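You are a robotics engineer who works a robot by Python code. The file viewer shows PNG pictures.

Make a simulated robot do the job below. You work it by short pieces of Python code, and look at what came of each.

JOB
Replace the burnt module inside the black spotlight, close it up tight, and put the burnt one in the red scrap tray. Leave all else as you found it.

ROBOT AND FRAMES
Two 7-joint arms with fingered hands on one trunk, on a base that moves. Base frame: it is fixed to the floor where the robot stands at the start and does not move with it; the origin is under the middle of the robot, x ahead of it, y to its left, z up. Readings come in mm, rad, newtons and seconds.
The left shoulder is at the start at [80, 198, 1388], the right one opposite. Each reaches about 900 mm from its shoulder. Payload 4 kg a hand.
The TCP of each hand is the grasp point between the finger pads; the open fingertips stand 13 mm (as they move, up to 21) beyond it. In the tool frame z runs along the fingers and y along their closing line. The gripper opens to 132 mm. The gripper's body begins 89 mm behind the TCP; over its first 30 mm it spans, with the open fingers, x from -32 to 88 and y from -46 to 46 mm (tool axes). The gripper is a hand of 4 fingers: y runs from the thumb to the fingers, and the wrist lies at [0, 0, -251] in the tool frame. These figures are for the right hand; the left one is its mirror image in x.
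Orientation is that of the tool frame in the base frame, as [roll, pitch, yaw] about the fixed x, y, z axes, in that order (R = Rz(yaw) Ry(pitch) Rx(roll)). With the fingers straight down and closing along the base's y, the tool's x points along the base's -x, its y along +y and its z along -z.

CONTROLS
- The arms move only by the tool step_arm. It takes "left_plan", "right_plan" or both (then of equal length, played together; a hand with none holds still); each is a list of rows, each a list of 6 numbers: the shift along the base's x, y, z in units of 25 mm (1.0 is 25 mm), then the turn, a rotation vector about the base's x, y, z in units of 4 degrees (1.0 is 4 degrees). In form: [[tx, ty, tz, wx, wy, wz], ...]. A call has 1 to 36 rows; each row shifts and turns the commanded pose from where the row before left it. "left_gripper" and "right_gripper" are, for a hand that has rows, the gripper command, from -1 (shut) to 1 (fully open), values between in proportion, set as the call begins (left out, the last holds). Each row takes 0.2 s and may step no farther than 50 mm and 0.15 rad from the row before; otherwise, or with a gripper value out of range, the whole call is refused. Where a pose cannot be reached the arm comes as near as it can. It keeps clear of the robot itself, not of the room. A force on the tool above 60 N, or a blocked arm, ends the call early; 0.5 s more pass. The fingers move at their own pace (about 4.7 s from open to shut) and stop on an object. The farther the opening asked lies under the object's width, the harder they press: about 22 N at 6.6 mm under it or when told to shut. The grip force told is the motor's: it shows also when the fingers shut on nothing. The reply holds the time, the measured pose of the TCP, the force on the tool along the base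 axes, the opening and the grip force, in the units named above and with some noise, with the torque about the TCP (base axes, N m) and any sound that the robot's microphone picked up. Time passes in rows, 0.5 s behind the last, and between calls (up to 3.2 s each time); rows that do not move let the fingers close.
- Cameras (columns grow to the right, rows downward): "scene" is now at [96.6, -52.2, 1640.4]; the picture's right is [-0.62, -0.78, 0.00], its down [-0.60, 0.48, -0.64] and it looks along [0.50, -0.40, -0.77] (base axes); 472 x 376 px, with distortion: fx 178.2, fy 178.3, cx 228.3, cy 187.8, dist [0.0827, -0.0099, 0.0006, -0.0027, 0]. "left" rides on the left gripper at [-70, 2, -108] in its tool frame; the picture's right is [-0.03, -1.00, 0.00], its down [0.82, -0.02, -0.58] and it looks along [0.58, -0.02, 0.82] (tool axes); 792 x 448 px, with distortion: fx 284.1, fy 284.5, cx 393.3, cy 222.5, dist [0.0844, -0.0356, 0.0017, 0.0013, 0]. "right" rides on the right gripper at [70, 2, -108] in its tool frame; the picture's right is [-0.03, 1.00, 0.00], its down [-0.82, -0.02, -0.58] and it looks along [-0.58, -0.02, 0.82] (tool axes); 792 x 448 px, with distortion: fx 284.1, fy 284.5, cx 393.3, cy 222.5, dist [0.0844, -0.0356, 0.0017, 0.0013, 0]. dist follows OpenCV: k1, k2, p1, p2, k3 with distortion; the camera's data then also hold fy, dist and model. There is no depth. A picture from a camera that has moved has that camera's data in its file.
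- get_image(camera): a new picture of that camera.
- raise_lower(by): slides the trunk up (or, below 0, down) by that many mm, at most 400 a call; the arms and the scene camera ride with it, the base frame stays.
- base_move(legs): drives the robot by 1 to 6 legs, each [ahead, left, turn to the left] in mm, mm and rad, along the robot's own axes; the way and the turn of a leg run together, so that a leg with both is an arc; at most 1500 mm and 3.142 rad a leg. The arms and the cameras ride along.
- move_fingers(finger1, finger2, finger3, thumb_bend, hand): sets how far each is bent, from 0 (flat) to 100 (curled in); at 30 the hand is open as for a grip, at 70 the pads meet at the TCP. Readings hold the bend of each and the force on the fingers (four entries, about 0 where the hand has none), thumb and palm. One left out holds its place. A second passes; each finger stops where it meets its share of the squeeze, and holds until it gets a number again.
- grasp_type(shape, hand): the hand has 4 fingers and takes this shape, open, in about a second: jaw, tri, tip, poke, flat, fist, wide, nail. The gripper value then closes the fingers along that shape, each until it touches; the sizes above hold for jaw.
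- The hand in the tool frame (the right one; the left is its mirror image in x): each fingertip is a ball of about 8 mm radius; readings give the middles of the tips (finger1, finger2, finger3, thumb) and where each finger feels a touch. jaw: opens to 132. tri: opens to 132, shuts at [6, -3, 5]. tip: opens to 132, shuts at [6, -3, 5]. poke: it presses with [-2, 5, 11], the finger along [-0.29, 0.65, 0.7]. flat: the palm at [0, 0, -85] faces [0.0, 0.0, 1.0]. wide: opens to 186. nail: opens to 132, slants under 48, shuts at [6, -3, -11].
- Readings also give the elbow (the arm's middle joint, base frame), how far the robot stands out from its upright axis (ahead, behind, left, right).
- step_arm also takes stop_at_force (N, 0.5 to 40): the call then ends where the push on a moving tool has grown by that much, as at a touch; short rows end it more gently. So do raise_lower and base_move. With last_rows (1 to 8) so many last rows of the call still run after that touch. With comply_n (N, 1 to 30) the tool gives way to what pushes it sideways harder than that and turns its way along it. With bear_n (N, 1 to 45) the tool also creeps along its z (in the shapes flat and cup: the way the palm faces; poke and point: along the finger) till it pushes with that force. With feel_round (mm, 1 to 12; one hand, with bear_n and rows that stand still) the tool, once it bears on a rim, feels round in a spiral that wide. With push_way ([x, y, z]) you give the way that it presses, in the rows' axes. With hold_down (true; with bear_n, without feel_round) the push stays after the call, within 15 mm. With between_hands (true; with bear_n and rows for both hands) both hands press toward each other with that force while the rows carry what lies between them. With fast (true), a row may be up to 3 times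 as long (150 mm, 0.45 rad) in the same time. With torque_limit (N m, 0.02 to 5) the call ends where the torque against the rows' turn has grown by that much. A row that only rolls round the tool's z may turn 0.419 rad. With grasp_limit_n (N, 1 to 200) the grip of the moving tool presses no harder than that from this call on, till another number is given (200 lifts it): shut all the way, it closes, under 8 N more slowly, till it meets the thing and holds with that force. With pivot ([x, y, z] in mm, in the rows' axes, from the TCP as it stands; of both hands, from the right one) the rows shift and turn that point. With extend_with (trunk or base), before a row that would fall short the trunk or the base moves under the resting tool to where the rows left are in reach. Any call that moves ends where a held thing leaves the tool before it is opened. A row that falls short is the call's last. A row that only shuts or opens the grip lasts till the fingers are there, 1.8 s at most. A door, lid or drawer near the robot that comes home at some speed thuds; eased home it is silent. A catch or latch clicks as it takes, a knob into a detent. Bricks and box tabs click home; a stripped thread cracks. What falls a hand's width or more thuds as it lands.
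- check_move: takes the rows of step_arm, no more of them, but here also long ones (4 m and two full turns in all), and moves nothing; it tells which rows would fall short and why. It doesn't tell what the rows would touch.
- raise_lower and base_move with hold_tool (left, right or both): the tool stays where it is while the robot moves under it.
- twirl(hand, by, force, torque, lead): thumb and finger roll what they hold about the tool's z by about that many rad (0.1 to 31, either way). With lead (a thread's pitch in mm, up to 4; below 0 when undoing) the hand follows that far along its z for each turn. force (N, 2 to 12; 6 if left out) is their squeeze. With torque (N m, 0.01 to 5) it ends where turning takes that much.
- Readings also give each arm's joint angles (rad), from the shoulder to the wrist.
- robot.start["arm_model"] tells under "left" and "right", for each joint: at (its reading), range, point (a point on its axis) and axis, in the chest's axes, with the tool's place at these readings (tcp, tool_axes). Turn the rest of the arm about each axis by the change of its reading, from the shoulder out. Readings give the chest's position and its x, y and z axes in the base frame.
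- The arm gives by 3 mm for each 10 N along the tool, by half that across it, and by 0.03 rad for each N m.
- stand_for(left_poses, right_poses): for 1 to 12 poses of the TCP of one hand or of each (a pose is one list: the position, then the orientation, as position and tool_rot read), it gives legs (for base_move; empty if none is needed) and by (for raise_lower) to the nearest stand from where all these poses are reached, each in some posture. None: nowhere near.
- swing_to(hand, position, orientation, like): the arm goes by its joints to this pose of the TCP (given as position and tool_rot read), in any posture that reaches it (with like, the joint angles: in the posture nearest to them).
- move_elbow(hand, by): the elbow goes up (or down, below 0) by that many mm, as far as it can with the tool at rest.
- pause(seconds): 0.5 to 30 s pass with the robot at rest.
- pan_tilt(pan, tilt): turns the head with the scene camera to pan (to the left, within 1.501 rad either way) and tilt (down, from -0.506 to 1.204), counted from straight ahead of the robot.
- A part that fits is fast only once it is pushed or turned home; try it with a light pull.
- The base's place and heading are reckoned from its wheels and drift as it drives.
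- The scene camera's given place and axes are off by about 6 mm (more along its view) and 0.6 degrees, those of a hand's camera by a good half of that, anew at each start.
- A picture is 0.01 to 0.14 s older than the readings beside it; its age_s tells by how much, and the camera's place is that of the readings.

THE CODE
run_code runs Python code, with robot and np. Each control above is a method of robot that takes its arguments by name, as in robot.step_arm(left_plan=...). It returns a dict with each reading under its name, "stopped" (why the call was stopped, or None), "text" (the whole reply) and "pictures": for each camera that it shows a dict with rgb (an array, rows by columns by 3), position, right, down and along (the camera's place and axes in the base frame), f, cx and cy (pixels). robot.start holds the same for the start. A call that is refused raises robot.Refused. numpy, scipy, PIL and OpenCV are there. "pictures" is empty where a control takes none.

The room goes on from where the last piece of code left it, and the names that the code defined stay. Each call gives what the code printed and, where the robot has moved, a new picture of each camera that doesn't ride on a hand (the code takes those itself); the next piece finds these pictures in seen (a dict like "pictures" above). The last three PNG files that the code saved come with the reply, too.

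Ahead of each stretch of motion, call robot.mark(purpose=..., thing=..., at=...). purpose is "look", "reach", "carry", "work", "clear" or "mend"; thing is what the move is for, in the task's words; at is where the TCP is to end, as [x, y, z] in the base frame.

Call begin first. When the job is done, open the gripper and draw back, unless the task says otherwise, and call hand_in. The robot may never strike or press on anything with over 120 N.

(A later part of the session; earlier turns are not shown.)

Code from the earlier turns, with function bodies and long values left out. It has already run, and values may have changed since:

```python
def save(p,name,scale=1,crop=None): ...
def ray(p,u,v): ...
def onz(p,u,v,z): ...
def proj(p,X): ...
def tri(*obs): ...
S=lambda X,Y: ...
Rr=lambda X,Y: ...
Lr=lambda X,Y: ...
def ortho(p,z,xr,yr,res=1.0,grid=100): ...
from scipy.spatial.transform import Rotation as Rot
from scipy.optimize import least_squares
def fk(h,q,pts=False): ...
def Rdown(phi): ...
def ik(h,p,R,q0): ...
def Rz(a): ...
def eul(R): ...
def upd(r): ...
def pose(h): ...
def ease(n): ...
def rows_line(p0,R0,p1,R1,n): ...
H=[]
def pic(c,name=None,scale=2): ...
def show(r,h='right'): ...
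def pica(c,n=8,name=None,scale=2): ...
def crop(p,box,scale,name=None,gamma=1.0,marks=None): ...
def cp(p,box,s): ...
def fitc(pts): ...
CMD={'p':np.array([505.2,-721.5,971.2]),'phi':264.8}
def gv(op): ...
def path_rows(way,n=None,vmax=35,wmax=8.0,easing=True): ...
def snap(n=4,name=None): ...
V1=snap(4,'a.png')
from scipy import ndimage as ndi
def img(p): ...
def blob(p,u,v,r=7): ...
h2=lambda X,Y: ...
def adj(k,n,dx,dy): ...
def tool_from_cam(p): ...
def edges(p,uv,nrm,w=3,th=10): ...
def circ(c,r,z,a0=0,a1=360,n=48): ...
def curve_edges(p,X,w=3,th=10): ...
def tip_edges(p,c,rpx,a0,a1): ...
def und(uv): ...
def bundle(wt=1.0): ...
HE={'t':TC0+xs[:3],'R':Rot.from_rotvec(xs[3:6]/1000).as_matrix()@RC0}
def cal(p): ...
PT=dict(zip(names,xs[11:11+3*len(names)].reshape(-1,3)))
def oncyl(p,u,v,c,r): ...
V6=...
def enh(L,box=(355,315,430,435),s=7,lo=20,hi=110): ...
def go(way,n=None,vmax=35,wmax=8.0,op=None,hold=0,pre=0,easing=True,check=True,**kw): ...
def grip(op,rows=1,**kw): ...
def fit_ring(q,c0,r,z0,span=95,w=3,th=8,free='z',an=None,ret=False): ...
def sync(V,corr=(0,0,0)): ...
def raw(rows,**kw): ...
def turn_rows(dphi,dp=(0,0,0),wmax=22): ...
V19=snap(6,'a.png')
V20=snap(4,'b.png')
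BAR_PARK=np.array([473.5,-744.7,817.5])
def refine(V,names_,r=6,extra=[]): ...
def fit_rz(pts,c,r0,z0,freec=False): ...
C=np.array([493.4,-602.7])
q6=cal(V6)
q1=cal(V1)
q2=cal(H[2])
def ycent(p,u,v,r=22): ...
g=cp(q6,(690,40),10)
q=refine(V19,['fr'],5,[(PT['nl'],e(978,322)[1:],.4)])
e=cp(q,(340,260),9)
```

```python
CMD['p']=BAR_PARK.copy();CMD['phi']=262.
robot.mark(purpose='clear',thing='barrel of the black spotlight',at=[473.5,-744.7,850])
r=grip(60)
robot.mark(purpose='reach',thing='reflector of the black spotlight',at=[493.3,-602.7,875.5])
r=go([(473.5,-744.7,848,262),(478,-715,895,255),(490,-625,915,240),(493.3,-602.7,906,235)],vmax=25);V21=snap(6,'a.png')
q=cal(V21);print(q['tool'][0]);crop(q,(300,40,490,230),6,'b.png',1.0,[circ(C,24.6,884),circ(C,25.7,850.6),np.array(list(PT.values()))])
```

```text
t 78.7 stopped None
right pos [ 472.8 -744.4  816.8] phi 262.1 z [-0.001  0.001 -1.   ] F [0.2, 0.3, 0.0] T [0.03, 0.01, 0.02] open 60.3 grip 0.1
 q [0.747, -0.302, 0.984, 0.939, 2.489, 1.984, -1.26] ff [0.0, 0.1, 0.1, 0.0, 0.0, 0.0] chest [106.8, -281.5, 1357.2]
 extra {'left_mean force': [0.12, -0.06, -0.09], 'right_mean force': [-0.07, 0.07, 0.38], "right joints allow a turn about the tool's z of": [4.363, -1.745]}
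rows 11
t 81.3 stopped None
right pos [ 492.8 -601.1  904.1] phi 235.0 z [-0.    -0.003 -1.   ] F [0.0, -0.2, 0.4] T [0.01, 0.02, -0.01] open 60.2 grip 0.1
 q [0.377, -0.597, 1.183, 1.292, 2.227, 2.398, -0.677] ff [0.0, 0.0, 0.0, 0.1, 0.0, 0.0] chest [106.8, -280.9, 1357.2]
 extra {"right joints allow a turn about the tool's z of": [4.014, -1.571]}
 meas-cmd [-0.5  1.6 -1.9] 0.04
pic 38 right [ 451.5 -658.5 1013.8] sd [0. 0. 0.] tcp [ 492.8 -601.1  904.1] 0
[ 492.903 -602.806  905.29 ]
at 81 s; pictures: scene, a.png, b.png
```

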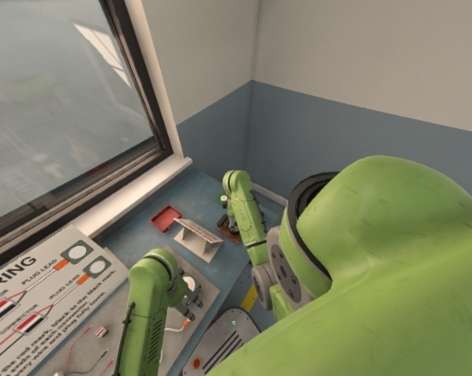

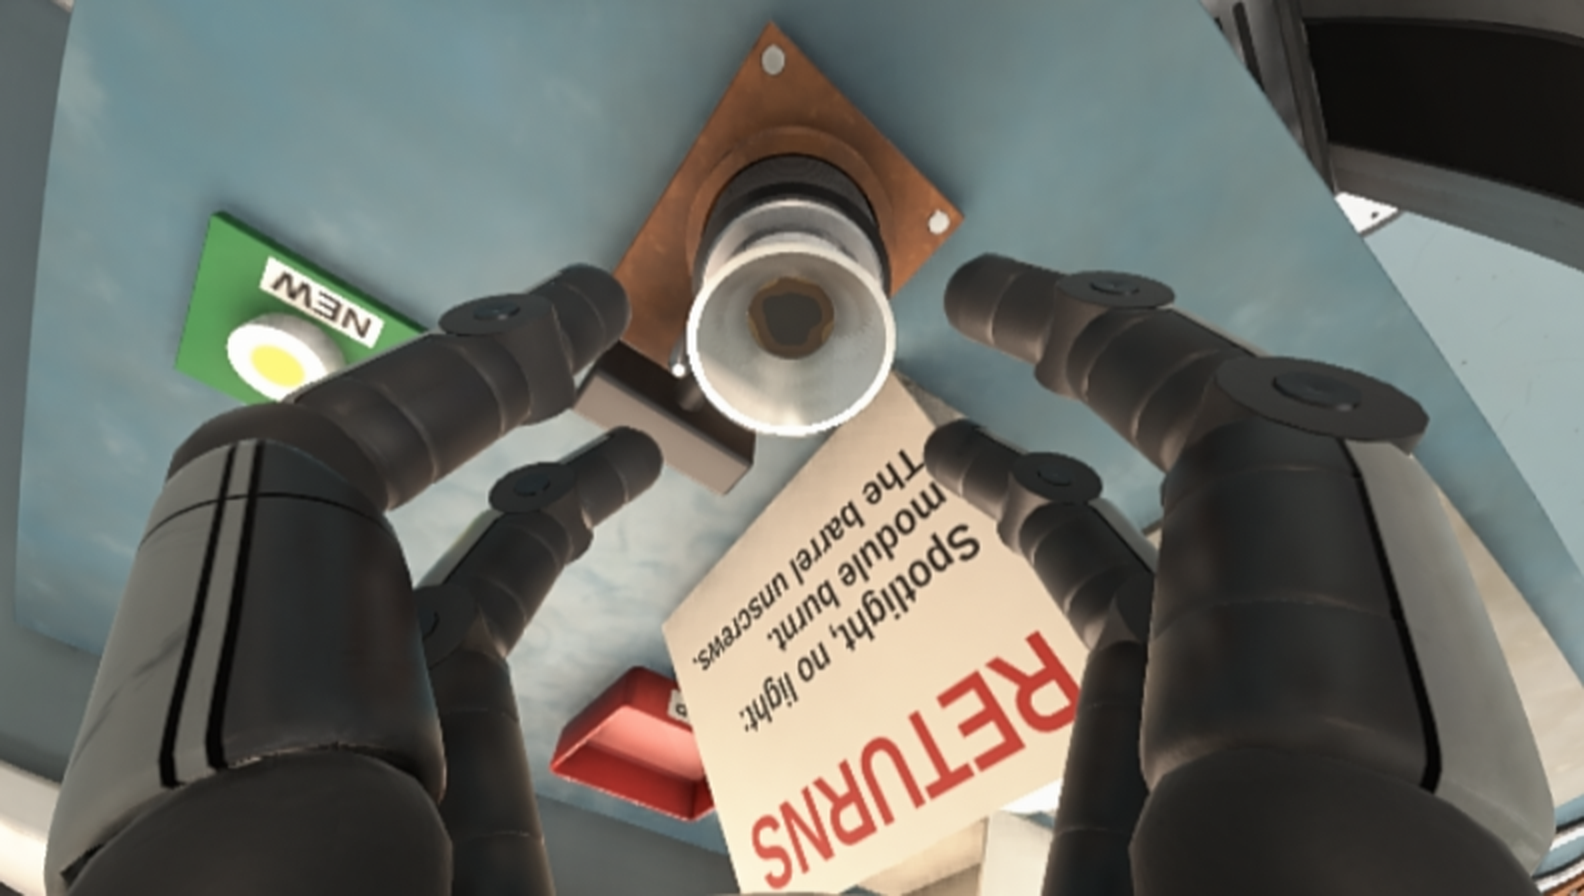

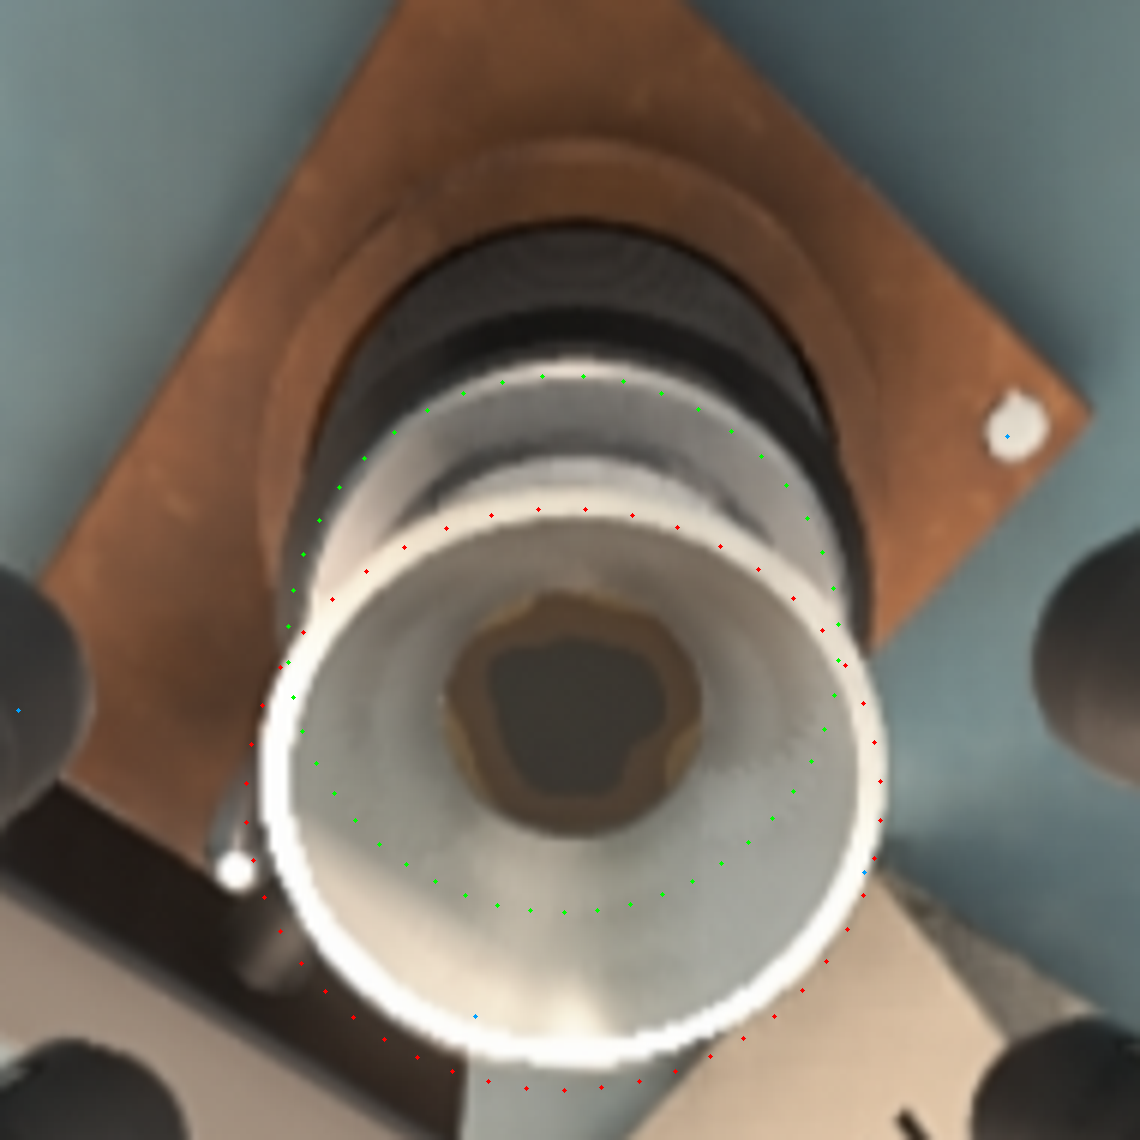

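```python
q=refine(V21,['nl','nr'],8);T,R=q['tool'];print(T)
c1=fit_ring(q,C,24.2,882,span=100,w=2.0);print(c1,c1[0]-T);print(fit_ring(q,C,24.2,882,span=100,w=2,free='r'))
d=np.clip((c1[0]-T)[:2],-2,2);CMD['p']=T.copy()
r=go([(T[0]+d[0],T[1]+d[1],c1[0][2]-6.5,235)],vmax=8,op=52);V22=snap(6,'a.png')
q=cal(V22);T,R=q['tool'];c1=fit_ring(q,T[:2],24.2,T[2]+6.5,span=100,w=3);print(T,c1,c1[0]-T)
crop(q,(270,90,520,290),5,'b.png',0.8,[circ(c1[0],24.2,c1[0][2])])
L11=pica('left',6);crop(L11,(340,310,450,448),7,'c.png',0.6)
```

```text
refine [ 1.234 -0.28   0.468 -0.062 -0.425 -0.215] [-0.023  0.646 -0.308 -0.352]
[ 494.137 -603.086  905.757]
(array([ 493.328, -603.544,  883.505]), 60, 0.12) [ -0.809  -0.458 -22.253]
(array([ 493.757, -602.954,   24.496]), 60, 0.12)
rows 5
t 82.6 stopped None
right pos [ 491.3 -603.6  876.6] phi 235.0 z [-0.002 -0.004 -1.   ] F [-0.4, -0.1, 0.5] T [-0.02, 0.03, -0.02] open 51.4 grip 0.1
 q [0.384, -0.562, 1.082, 1.302, 2.3, 2.297, -0.614] ff [0.0, 0.1, 0.0, 0.0, 0.1, 0.2] chest [106.7, -280.9, 1357.2]
 extra {"right joints allow a turn about the tool's z of": [3.84, -2.269]}
 meas-cmd [-2.028 -0.056 -0.405] 0.04
pic 39 right [ 450.9 -660.   985.5] sd [0. 0. 0.] tcp [ 491.3 -603.6  876.6] 0
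[ 492.387 -603.983  877.188] (array([ 492.8  , -604.165,  883.513]), 59, 0.11) [ 0.413 -0.182  6.325]
pic 40 left [ 366.4 -209.4 1044.7] sd [0. 0. 0.] tcp [ 491.3 -603.6  876.6] 0
at 83 s; pictures: scene, a.png, b.png, c.png
```

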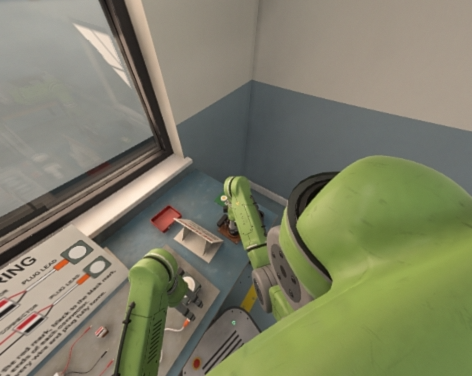

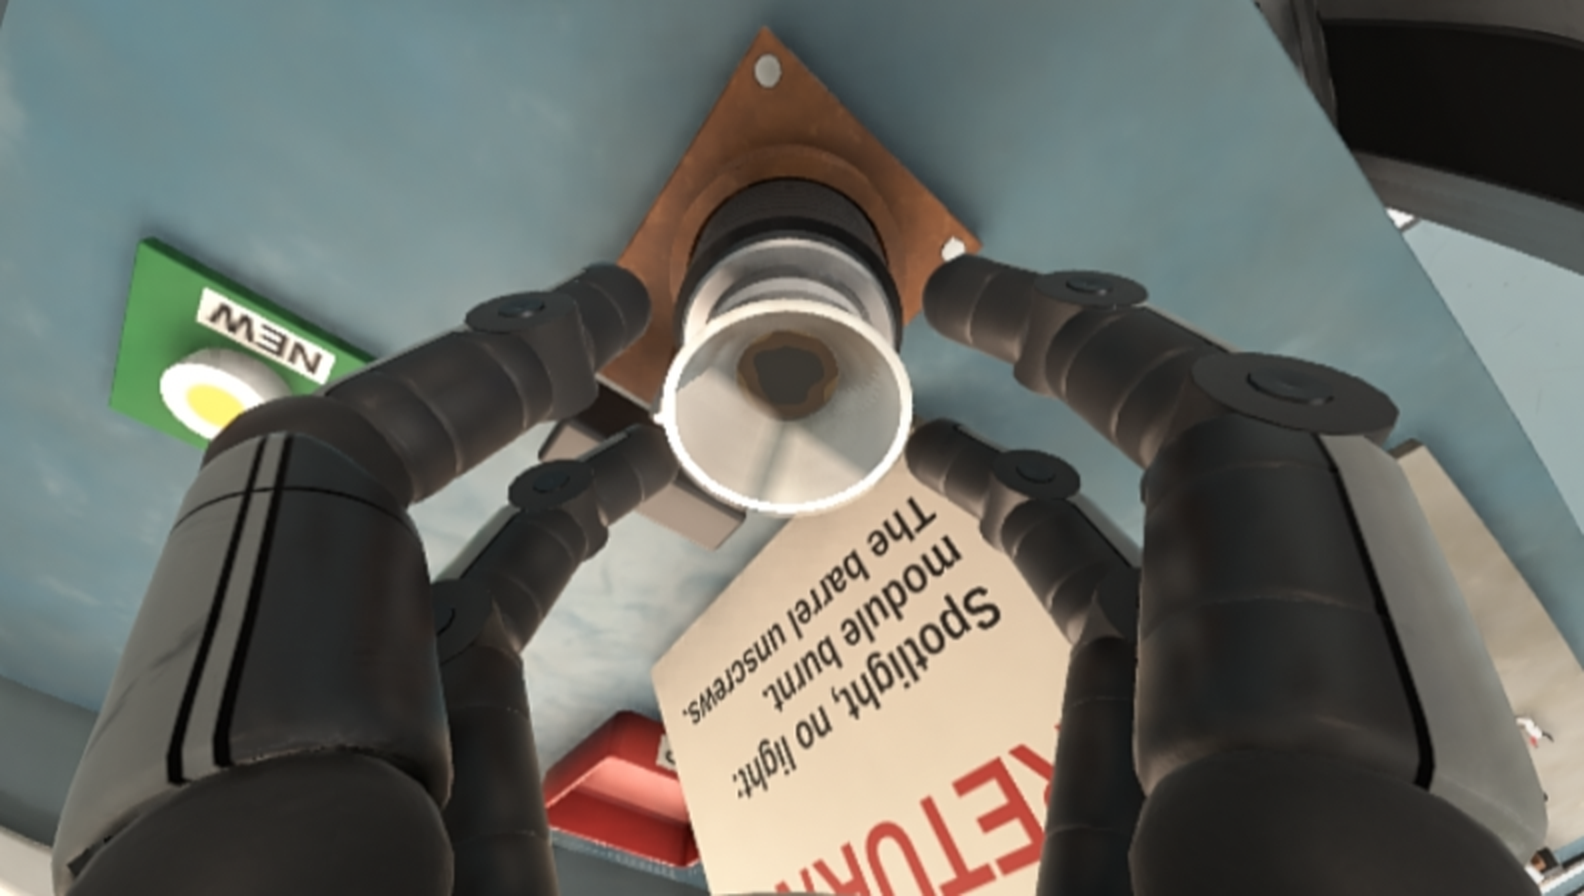

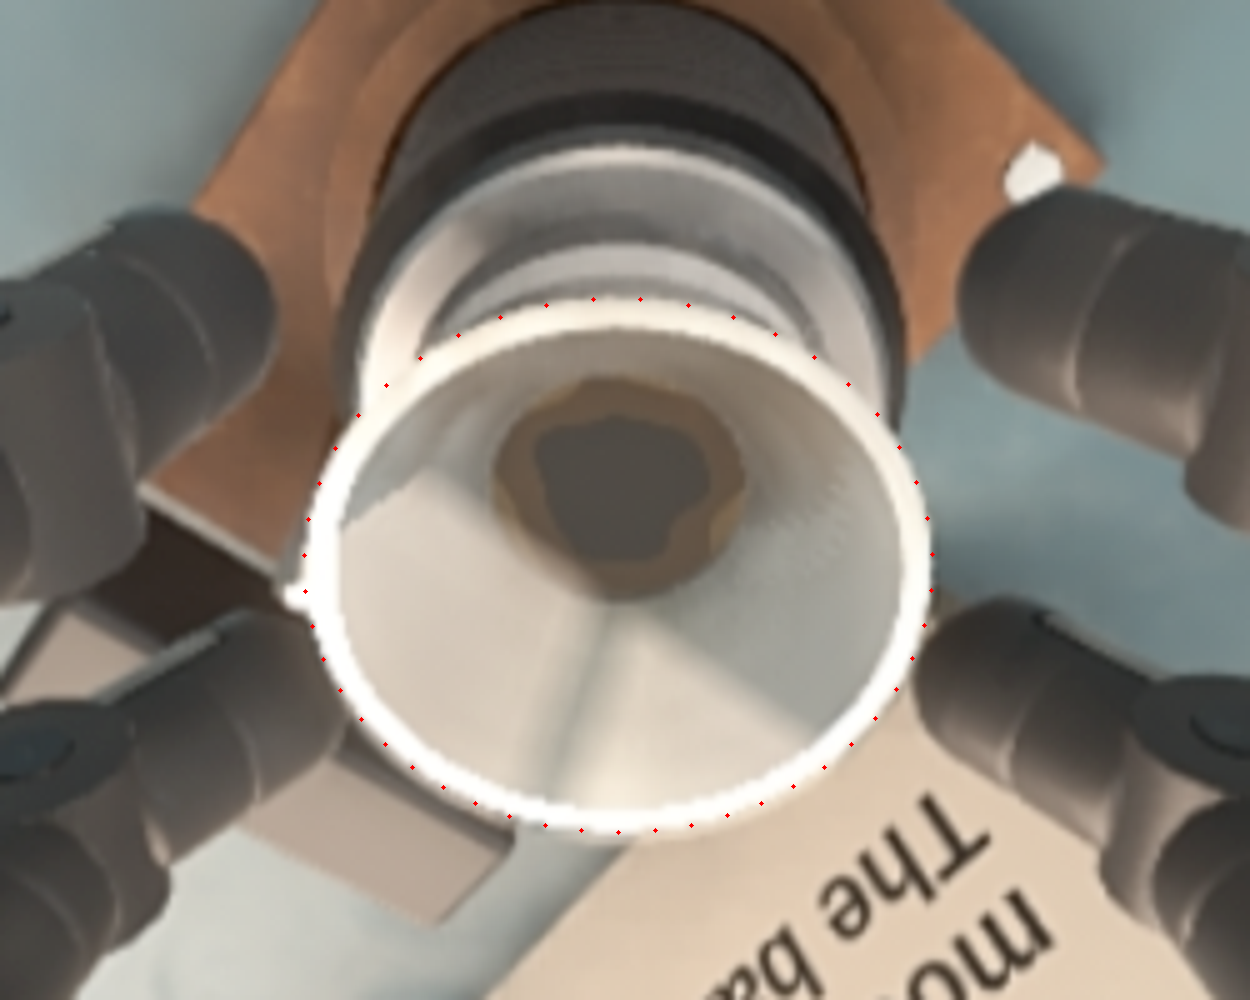

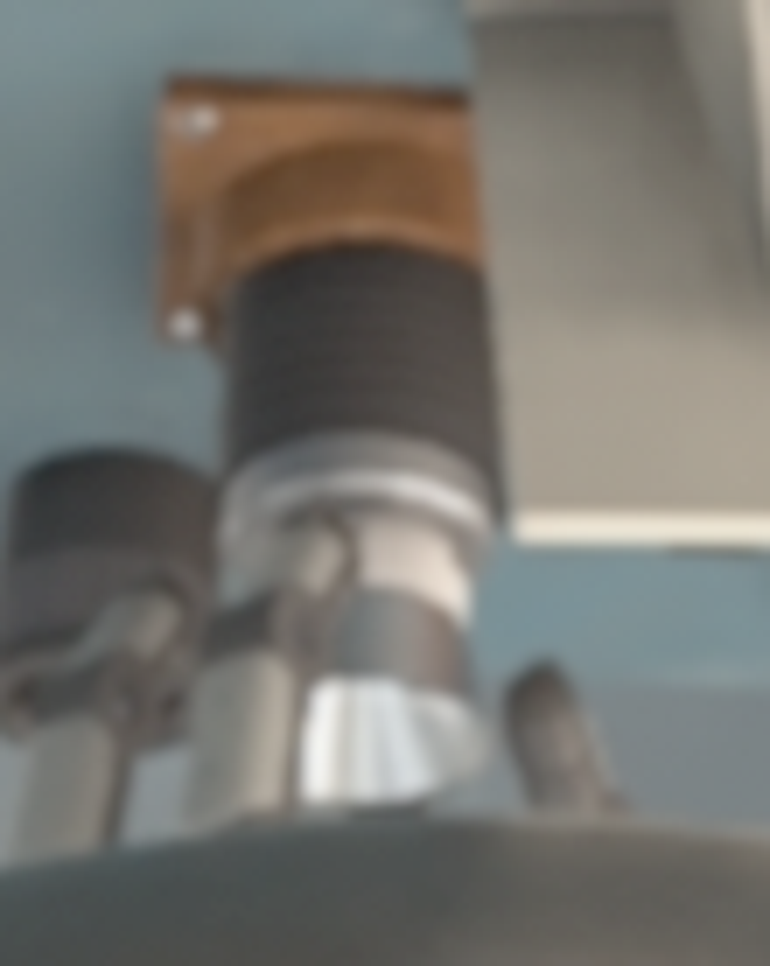

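```python
r=grip(0,rows=8,grasp_limit_n=6);V23=snap(4,'a.png');print(r['right_fingertips'])
q=cal(V23);T,R=q['tool'];c1=fit_ring(q,T[:2],24.2,T[2]+6.5,span=100,w=3);print(T,c1,c1[0]-T)
REF_SEAT=CMD['p'].copy()
if 22<r['right_opening']<38 and min(np.array(r['right_finger forces'])[[0,1,2,4]])>1:
    robot.mark(purpose='carry',thing='reflector of the black spotlight',at=[578,-718,800])
    r=raw([[0,0,3/25,0,0,0]]*5,stop_at_force=3);V24=snap(4,'a.png')
    L12=pica('left',6);crop(L12,(340,310,450,448),7,'c.png',0.6)
    crop(V24,(270,70,520,290),5,'b.png',0.8)
```

```text
t 85.4 stopped None
right pos [ 491.3 -603.6  876.8] phi 235.0 z [-0.    -0.005 -1.   ] F [0.7, 0.8, -0.6] T [0.0, 0.02, 0.03] open 24.4 grip 5.9
 q [0.384, -0.564, 1.082, 1.304, 2.3, 2.297, -0.614] ff [4.8, 6.6, 5.3, 0.1, 6.8, 0.0] chest [106.7, -280.9, 1357.2]
 extra {'left_mean force': [0.04, -0.07, 0.1], 'right_mean force': [0.01, 0.02, 0.01], 'right_touch': [[13.9, 15.5, 2.9], [-14.7, 16.5, 3.3], [-13.0, -16.7, 2.9], [15.3, -14.1, 1.1]], "right joints allow a turn about the tool's z of": [3.84, -2.269]}
pic 41 right [ 450.8 -660.   985.7] sd [0. 0. 0.] tcp [ 491.3 -603.6  876.8] 0
[[18.4, 18.9, 4.4], [-17.7, 20.5, 5.3], [-18.2, -20.3, 5.3], [19.3, -17.9, 4.6]]
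[ 492.358 -604.034  877.388] (array([ 492.325, -604.046,  885.487]), 58, 0.09) [-0.033 -0.012  8.099]
t 86.9 stopped None
right pos [ 492.2 -602.4  891.3] phi 235.0 z [-0.    -0.005 -1.   ] F [-0.4, -0.3, -0.7] T [0.0, 0.03, -0.03] open 24.4 grip 6.6
 q [0.382, -0.578, 1.131, 1.3, 2.262, 2.353, -0.649] ff [4.7, 6.6, 5.1, 0.0, 6.7, 0.0] chest [106.7, -280.9, 1357.2]
 extra {'right_touch': [[13.5, 14.8, 3.1], [-15.1, 16.8, 3.7], [-14.0, -16.7, 2.2], [15.0, -13.7, 2.3]], "right joints allow a turn about the tool's z of": [4.014, -1.92]}
 cmd {'p': array([ 493.328, -603.544,  892.005]), 'phi': np.float64(235.0)}
pic 42 right [ 450.7 -658.7  999.8] sd [0. 0. 0.] tcp [ 492.2 -602.4  891.3] 0
pic 43 left [ 366.4 -209.4 1044.7] sd [0. 0. 0.] tcp [ 492.2 -602.4  891.3] 0
at 87 s; pictures: scene, a.png, c.png, b.png
```

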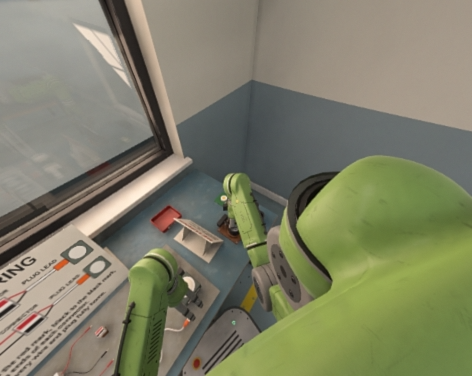

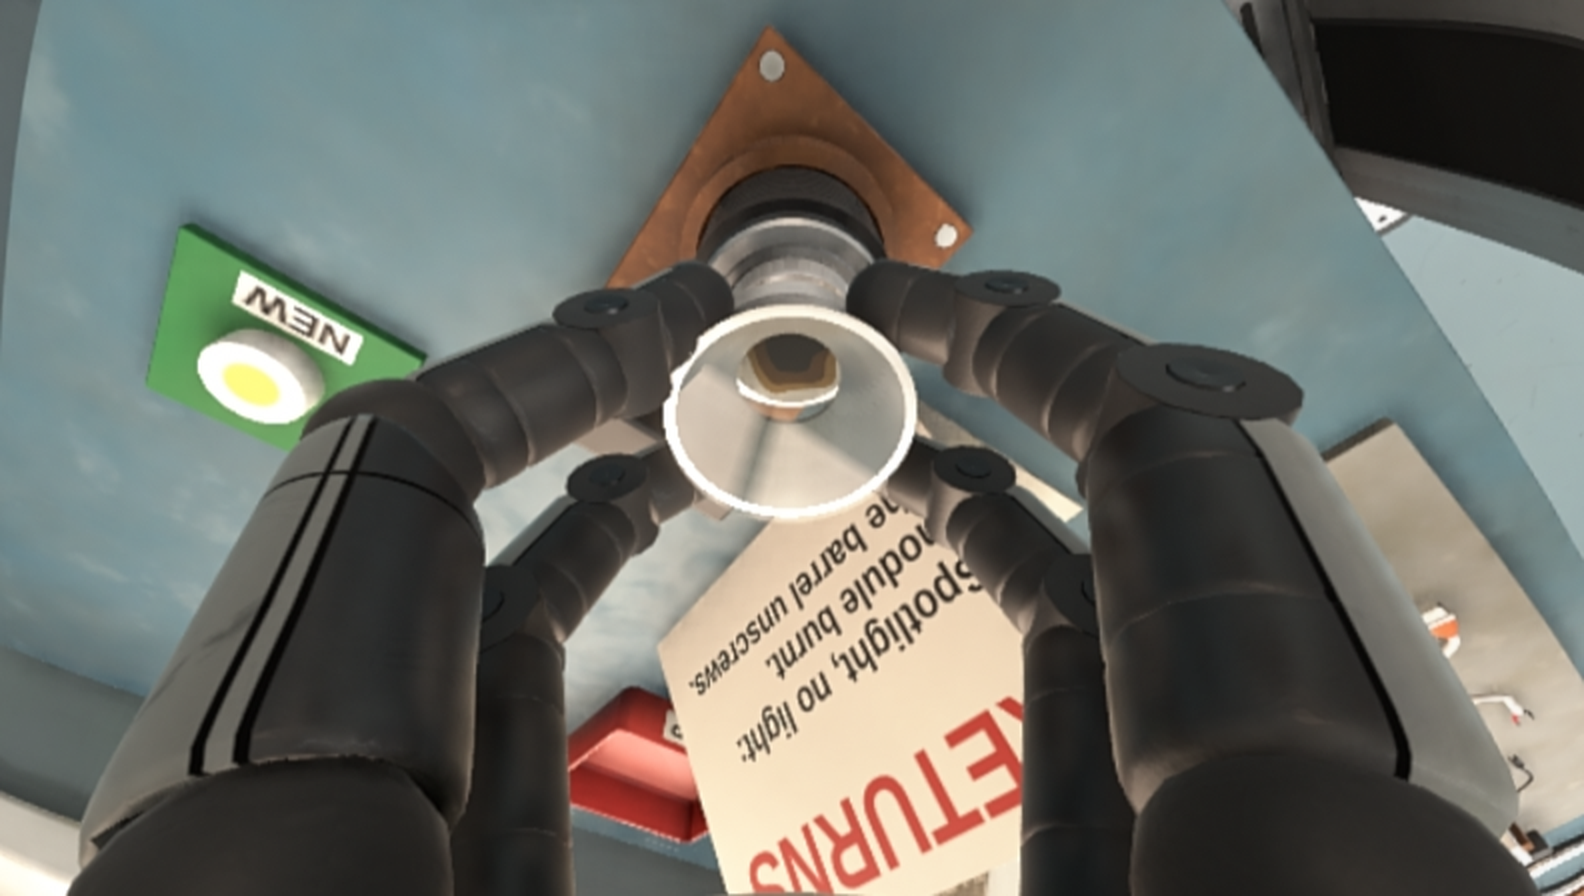

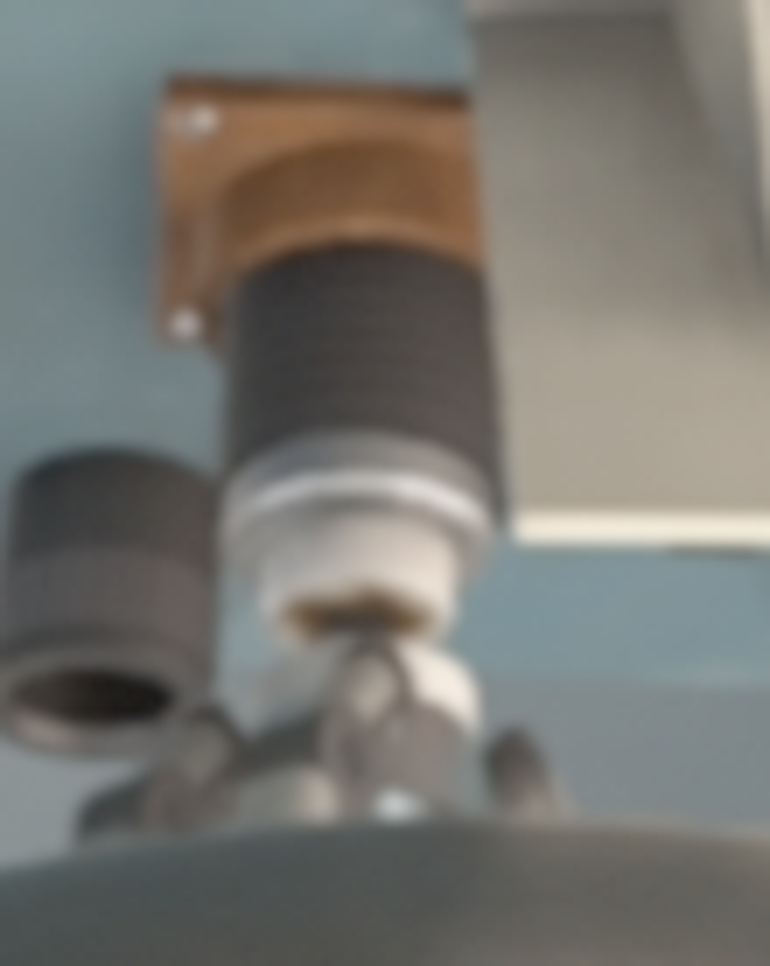

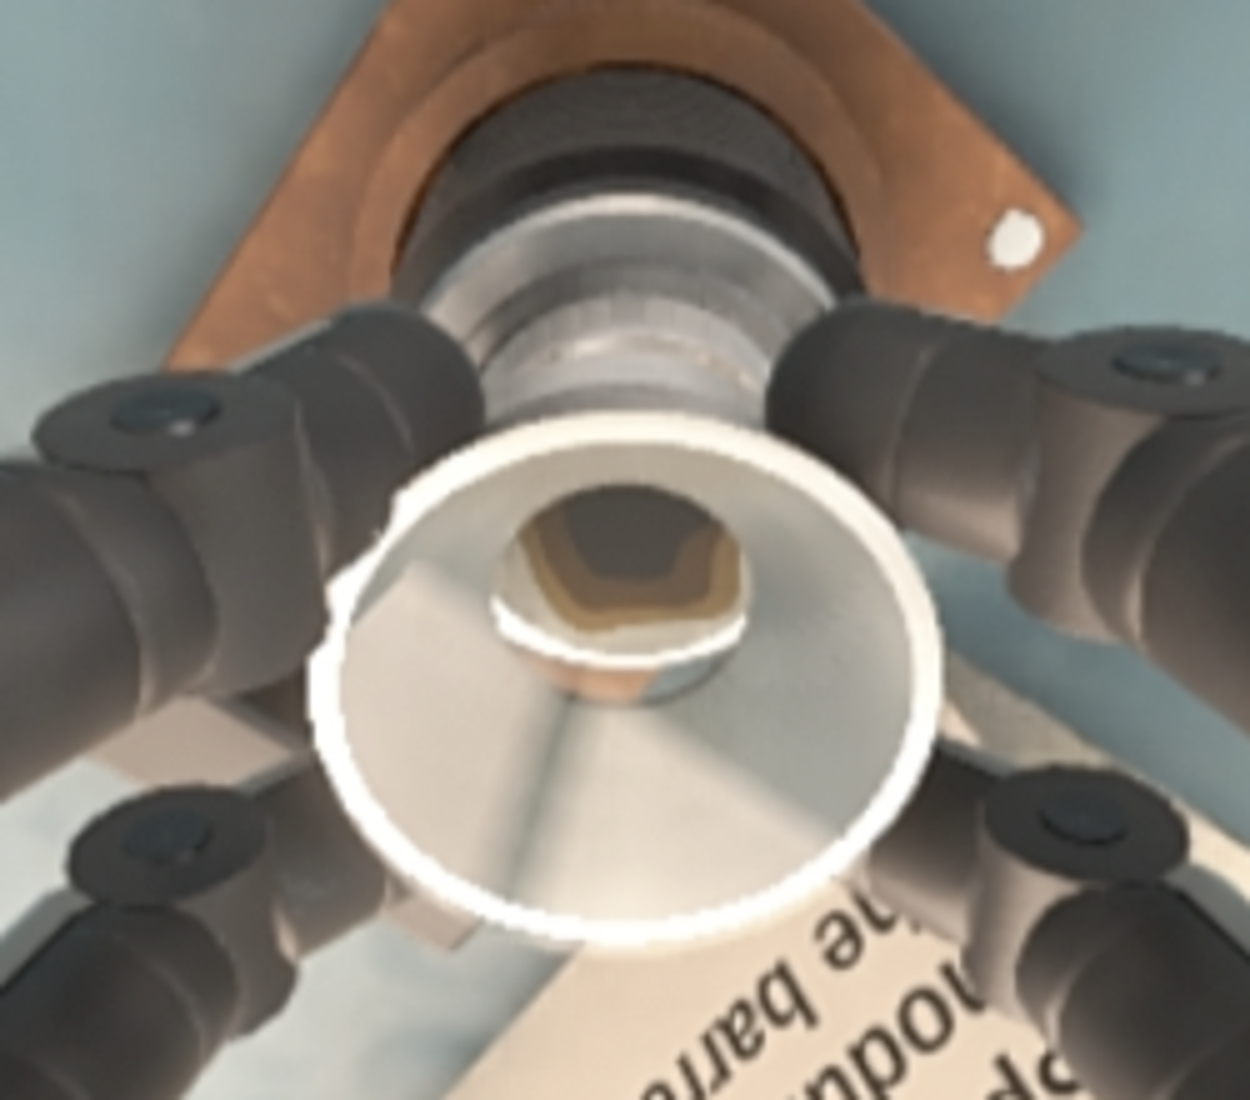

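```python
r=go([(505,-622,900,235),(565,-702,870,235),(578,-718,825,235),(578,-718,803,235)],vmax=22)
r=raw([[0,0,-1/25,0,0,0]]*9,stop_at_force=1.5);V25=snap(4,'a.png')
q=cal(V25);T,R=q['tool'];c1=fit_ring(q,T[:2],24.2,T[2]+8,span=100,w=3);print(T,c1,c1[0]-T)
```

```text
rows 13
t 90.0 stopped None
right pos [ 577.3 -717.8  803.5] phi 235.0 z [-0.001 -0.002 -1.   ] F [0.0, 0.2, 0.2] T [0.01, 0.01, -0.01] open 24.4 grip 6.3
 q [0.546, 0.073, 0.661, 0.843, 2.52, 1.916, -0.555] ff [4.6, 6.6, 5.1, 0.1, 6.7, 0.1] chest [107.9, -282.8, 1357.9]
 extra {'right_touch': [[13.8, 14.8, 3.3], [-15.1, 15.7, 3.2], [-13.3, -17.4, 2.8], [15.4, -13.6, 2.2]], "right joints allow a turn about the tool's z of": [3.491, -2.443]}
 meas-cmd [-0.7  0.2  0.5] 0.04
t 92.0 stopped stopped in row 8 (right hand): the force on the tool changed by as much as was asked; the commanded pose now lies on the row's line, as far along as the tool got
right pos [ 575.9 -717.7  796.7] phi 235.0 z [-0.001 -0.002 -1.   ] F [0.1, -0.1, -0.3] T [0.03, 0.02, 0.0] open 24.3 grip 5.8
 q [0.548, 0.082, 0.644, 0.836, 2.532, 1.895, -0.546] ff [4.4, 6.8, 5.2, 0.0, 6.3, 0.0] chest [107.7, -282.7, 1357.9]
 extra {'right_touch': [[14.2, 14.5, 2.6], [-14.4, 15.5, 4.5], [-13.8, -16.3, 3.1], [14.4, -13.8, 2.6]], "right joints allow a turn about the tool's z of": [3.491, -2.443], 'stopped in row 8 (right hand)': "the force on the tool changed by as much as was asked; the commanded pose now lies on the row's line, as far along as the tool got"}
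 cmd {'p': array([ 578., -718.,  803.]), 'phi': np.float64(235.0)}
pic 44 right [ 535.9 -774.9  906.1] sd [0. 0. 0.] tcp [ 575.9 -717.7  796.7] 0
[ 577.424 -718.794  797.848] (array([ 578.226, -717.072,  805.476]), 55, 0.11) [0.802 1.723 7.628]
at 92 s; pictures: scene, a.png
```

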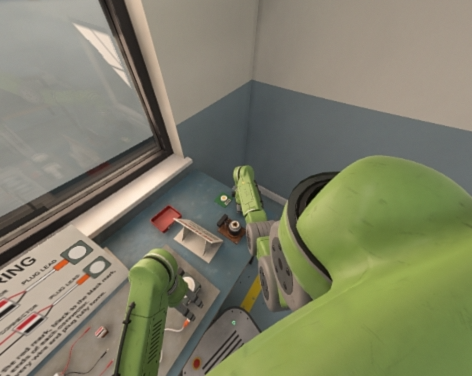

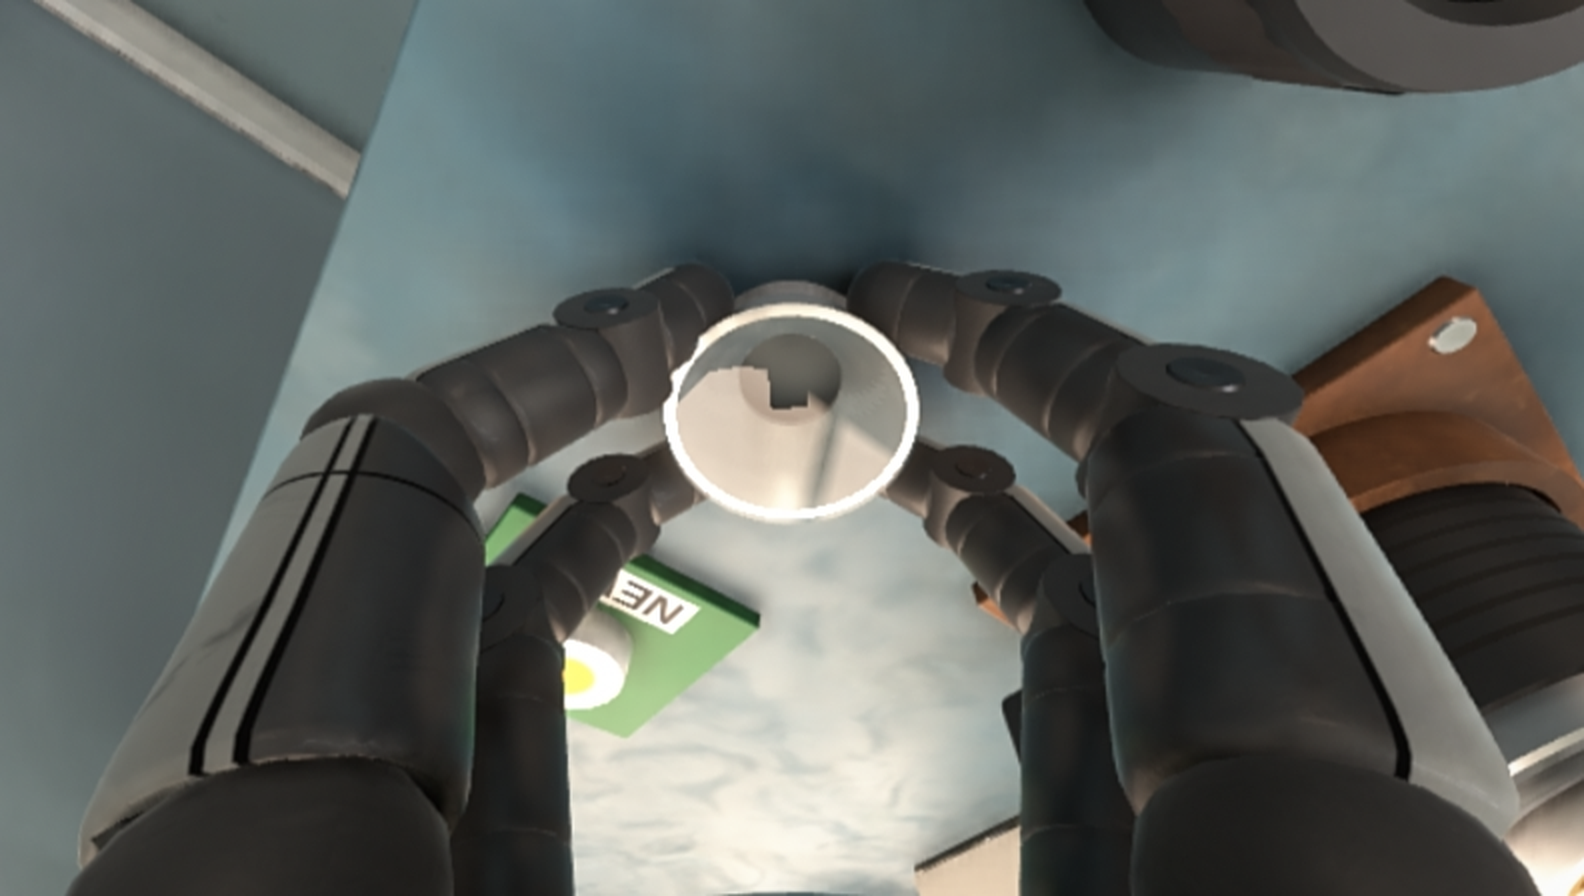

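```python
REF_PARK=np.array([577.3,-718.3,797.3]);CMD['p']=REF_PARK.copy()
robot.mark(purpose='clear',thing='reflector of the black spotlight',at=[577.3,-718.3,830])
r=grip(52);V26=snap(4)
robot.mark(purpose='reach',thing='burnt module',at=[493.3,-603.3,865])
r=go([(577.3,-718.3,828,235),(562,-698,872,235),(525,-648,897,235)],vmax=25);V27=snap(6,'a.png')
r=go([(500,-612,896,235),(493.3,-603.3,888,235)],vmax=20);V28=snap(6,'b.png')
crop(V28,(310,60,480,230),7,'c.png',1.0)
```

```text
t 93.4 stopped None
right pos [ 576.7 -716.1  796.3] phi 235.0 z [-0.001 -0.002 -1.   ] F [0.4, -0.3, -0.8] T [0.0, -0.01, 0.0] open 52.2 grip 0.1
 q [0.545, 0.077, 0.646, 0.84, 2.531, 1.895, -0.545] ff [0.1, 0.0, 0.1, 0.1, 0.0, 0.1] chest [107.8, -282.7, 1357.9]
 extra {'left_mean force': [-0.04, 0.03, -0.03], 'right_mean force': [0.25, -0.17, 0.33], "right joints allow a turn about the tool's z of": [3.491, -2.443]}
pic 45 right [ 535.1 -772.   906.2] sd [0. 0. 0.] tcp [ 576.7 -716.1  796.3] 0
rows 8
t 95.4 stopped None
right pos [ 523.1 -646.9  898.1] phi 235.1 z [-0.001 -0.004 -1.   ] F [1.1, -1.0, 1.1] T [-0.04, 0.02, 0.01] open 52.6 grip 0.0
 q [0.461, -0.386, 1.091, 1.155, 2.257, 2.36, -0.735] ff [0.0, 0.0, 0.0, 0.0, 0.0, 0.1] chest [106.5, -279.8, 1357.6]
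 extra {"right joints allow a turn about the tool's z of": [4.014, -2.443]}
 meas-cmd [-1.9  1.1  1.1] 0.1
pic 46 right [ 483.2 -703.6 1007.2] sd [0. 0. 0.] tcp [ 523.1 -646.9  898.1] 0
rows 3
t 96.5 stopped None
right pos [ 491.4 -602.6  888.7] phi 235.1 z [-0.001 -0.004 -1.   ] F [-0.9, -0.2, -0.2] T [0.03, -0.03, 0.04] open 52.6 grip 0.1
 q [0.38, -0.567, 1.096, 1.328, 2.258, 2.356, -0.651] ff [0.1, 0.0, 0.0, 0.0, 0.1, 0.0] chest [106.7, -280.0, 1357.6]
 extra {"right joints allow a turn about the tool's z of": [4.014, -2.094]}
 meas-cmd [-1.9  0.7  0.7] 0.1
pic 47 right [ 451.8 -658.5  997.3] sd [0. 0. 0.] tcp [ 491.4 -602.6  888.7] 0
at 96 s; pictures: scene, a.png, b.png, c.png
```

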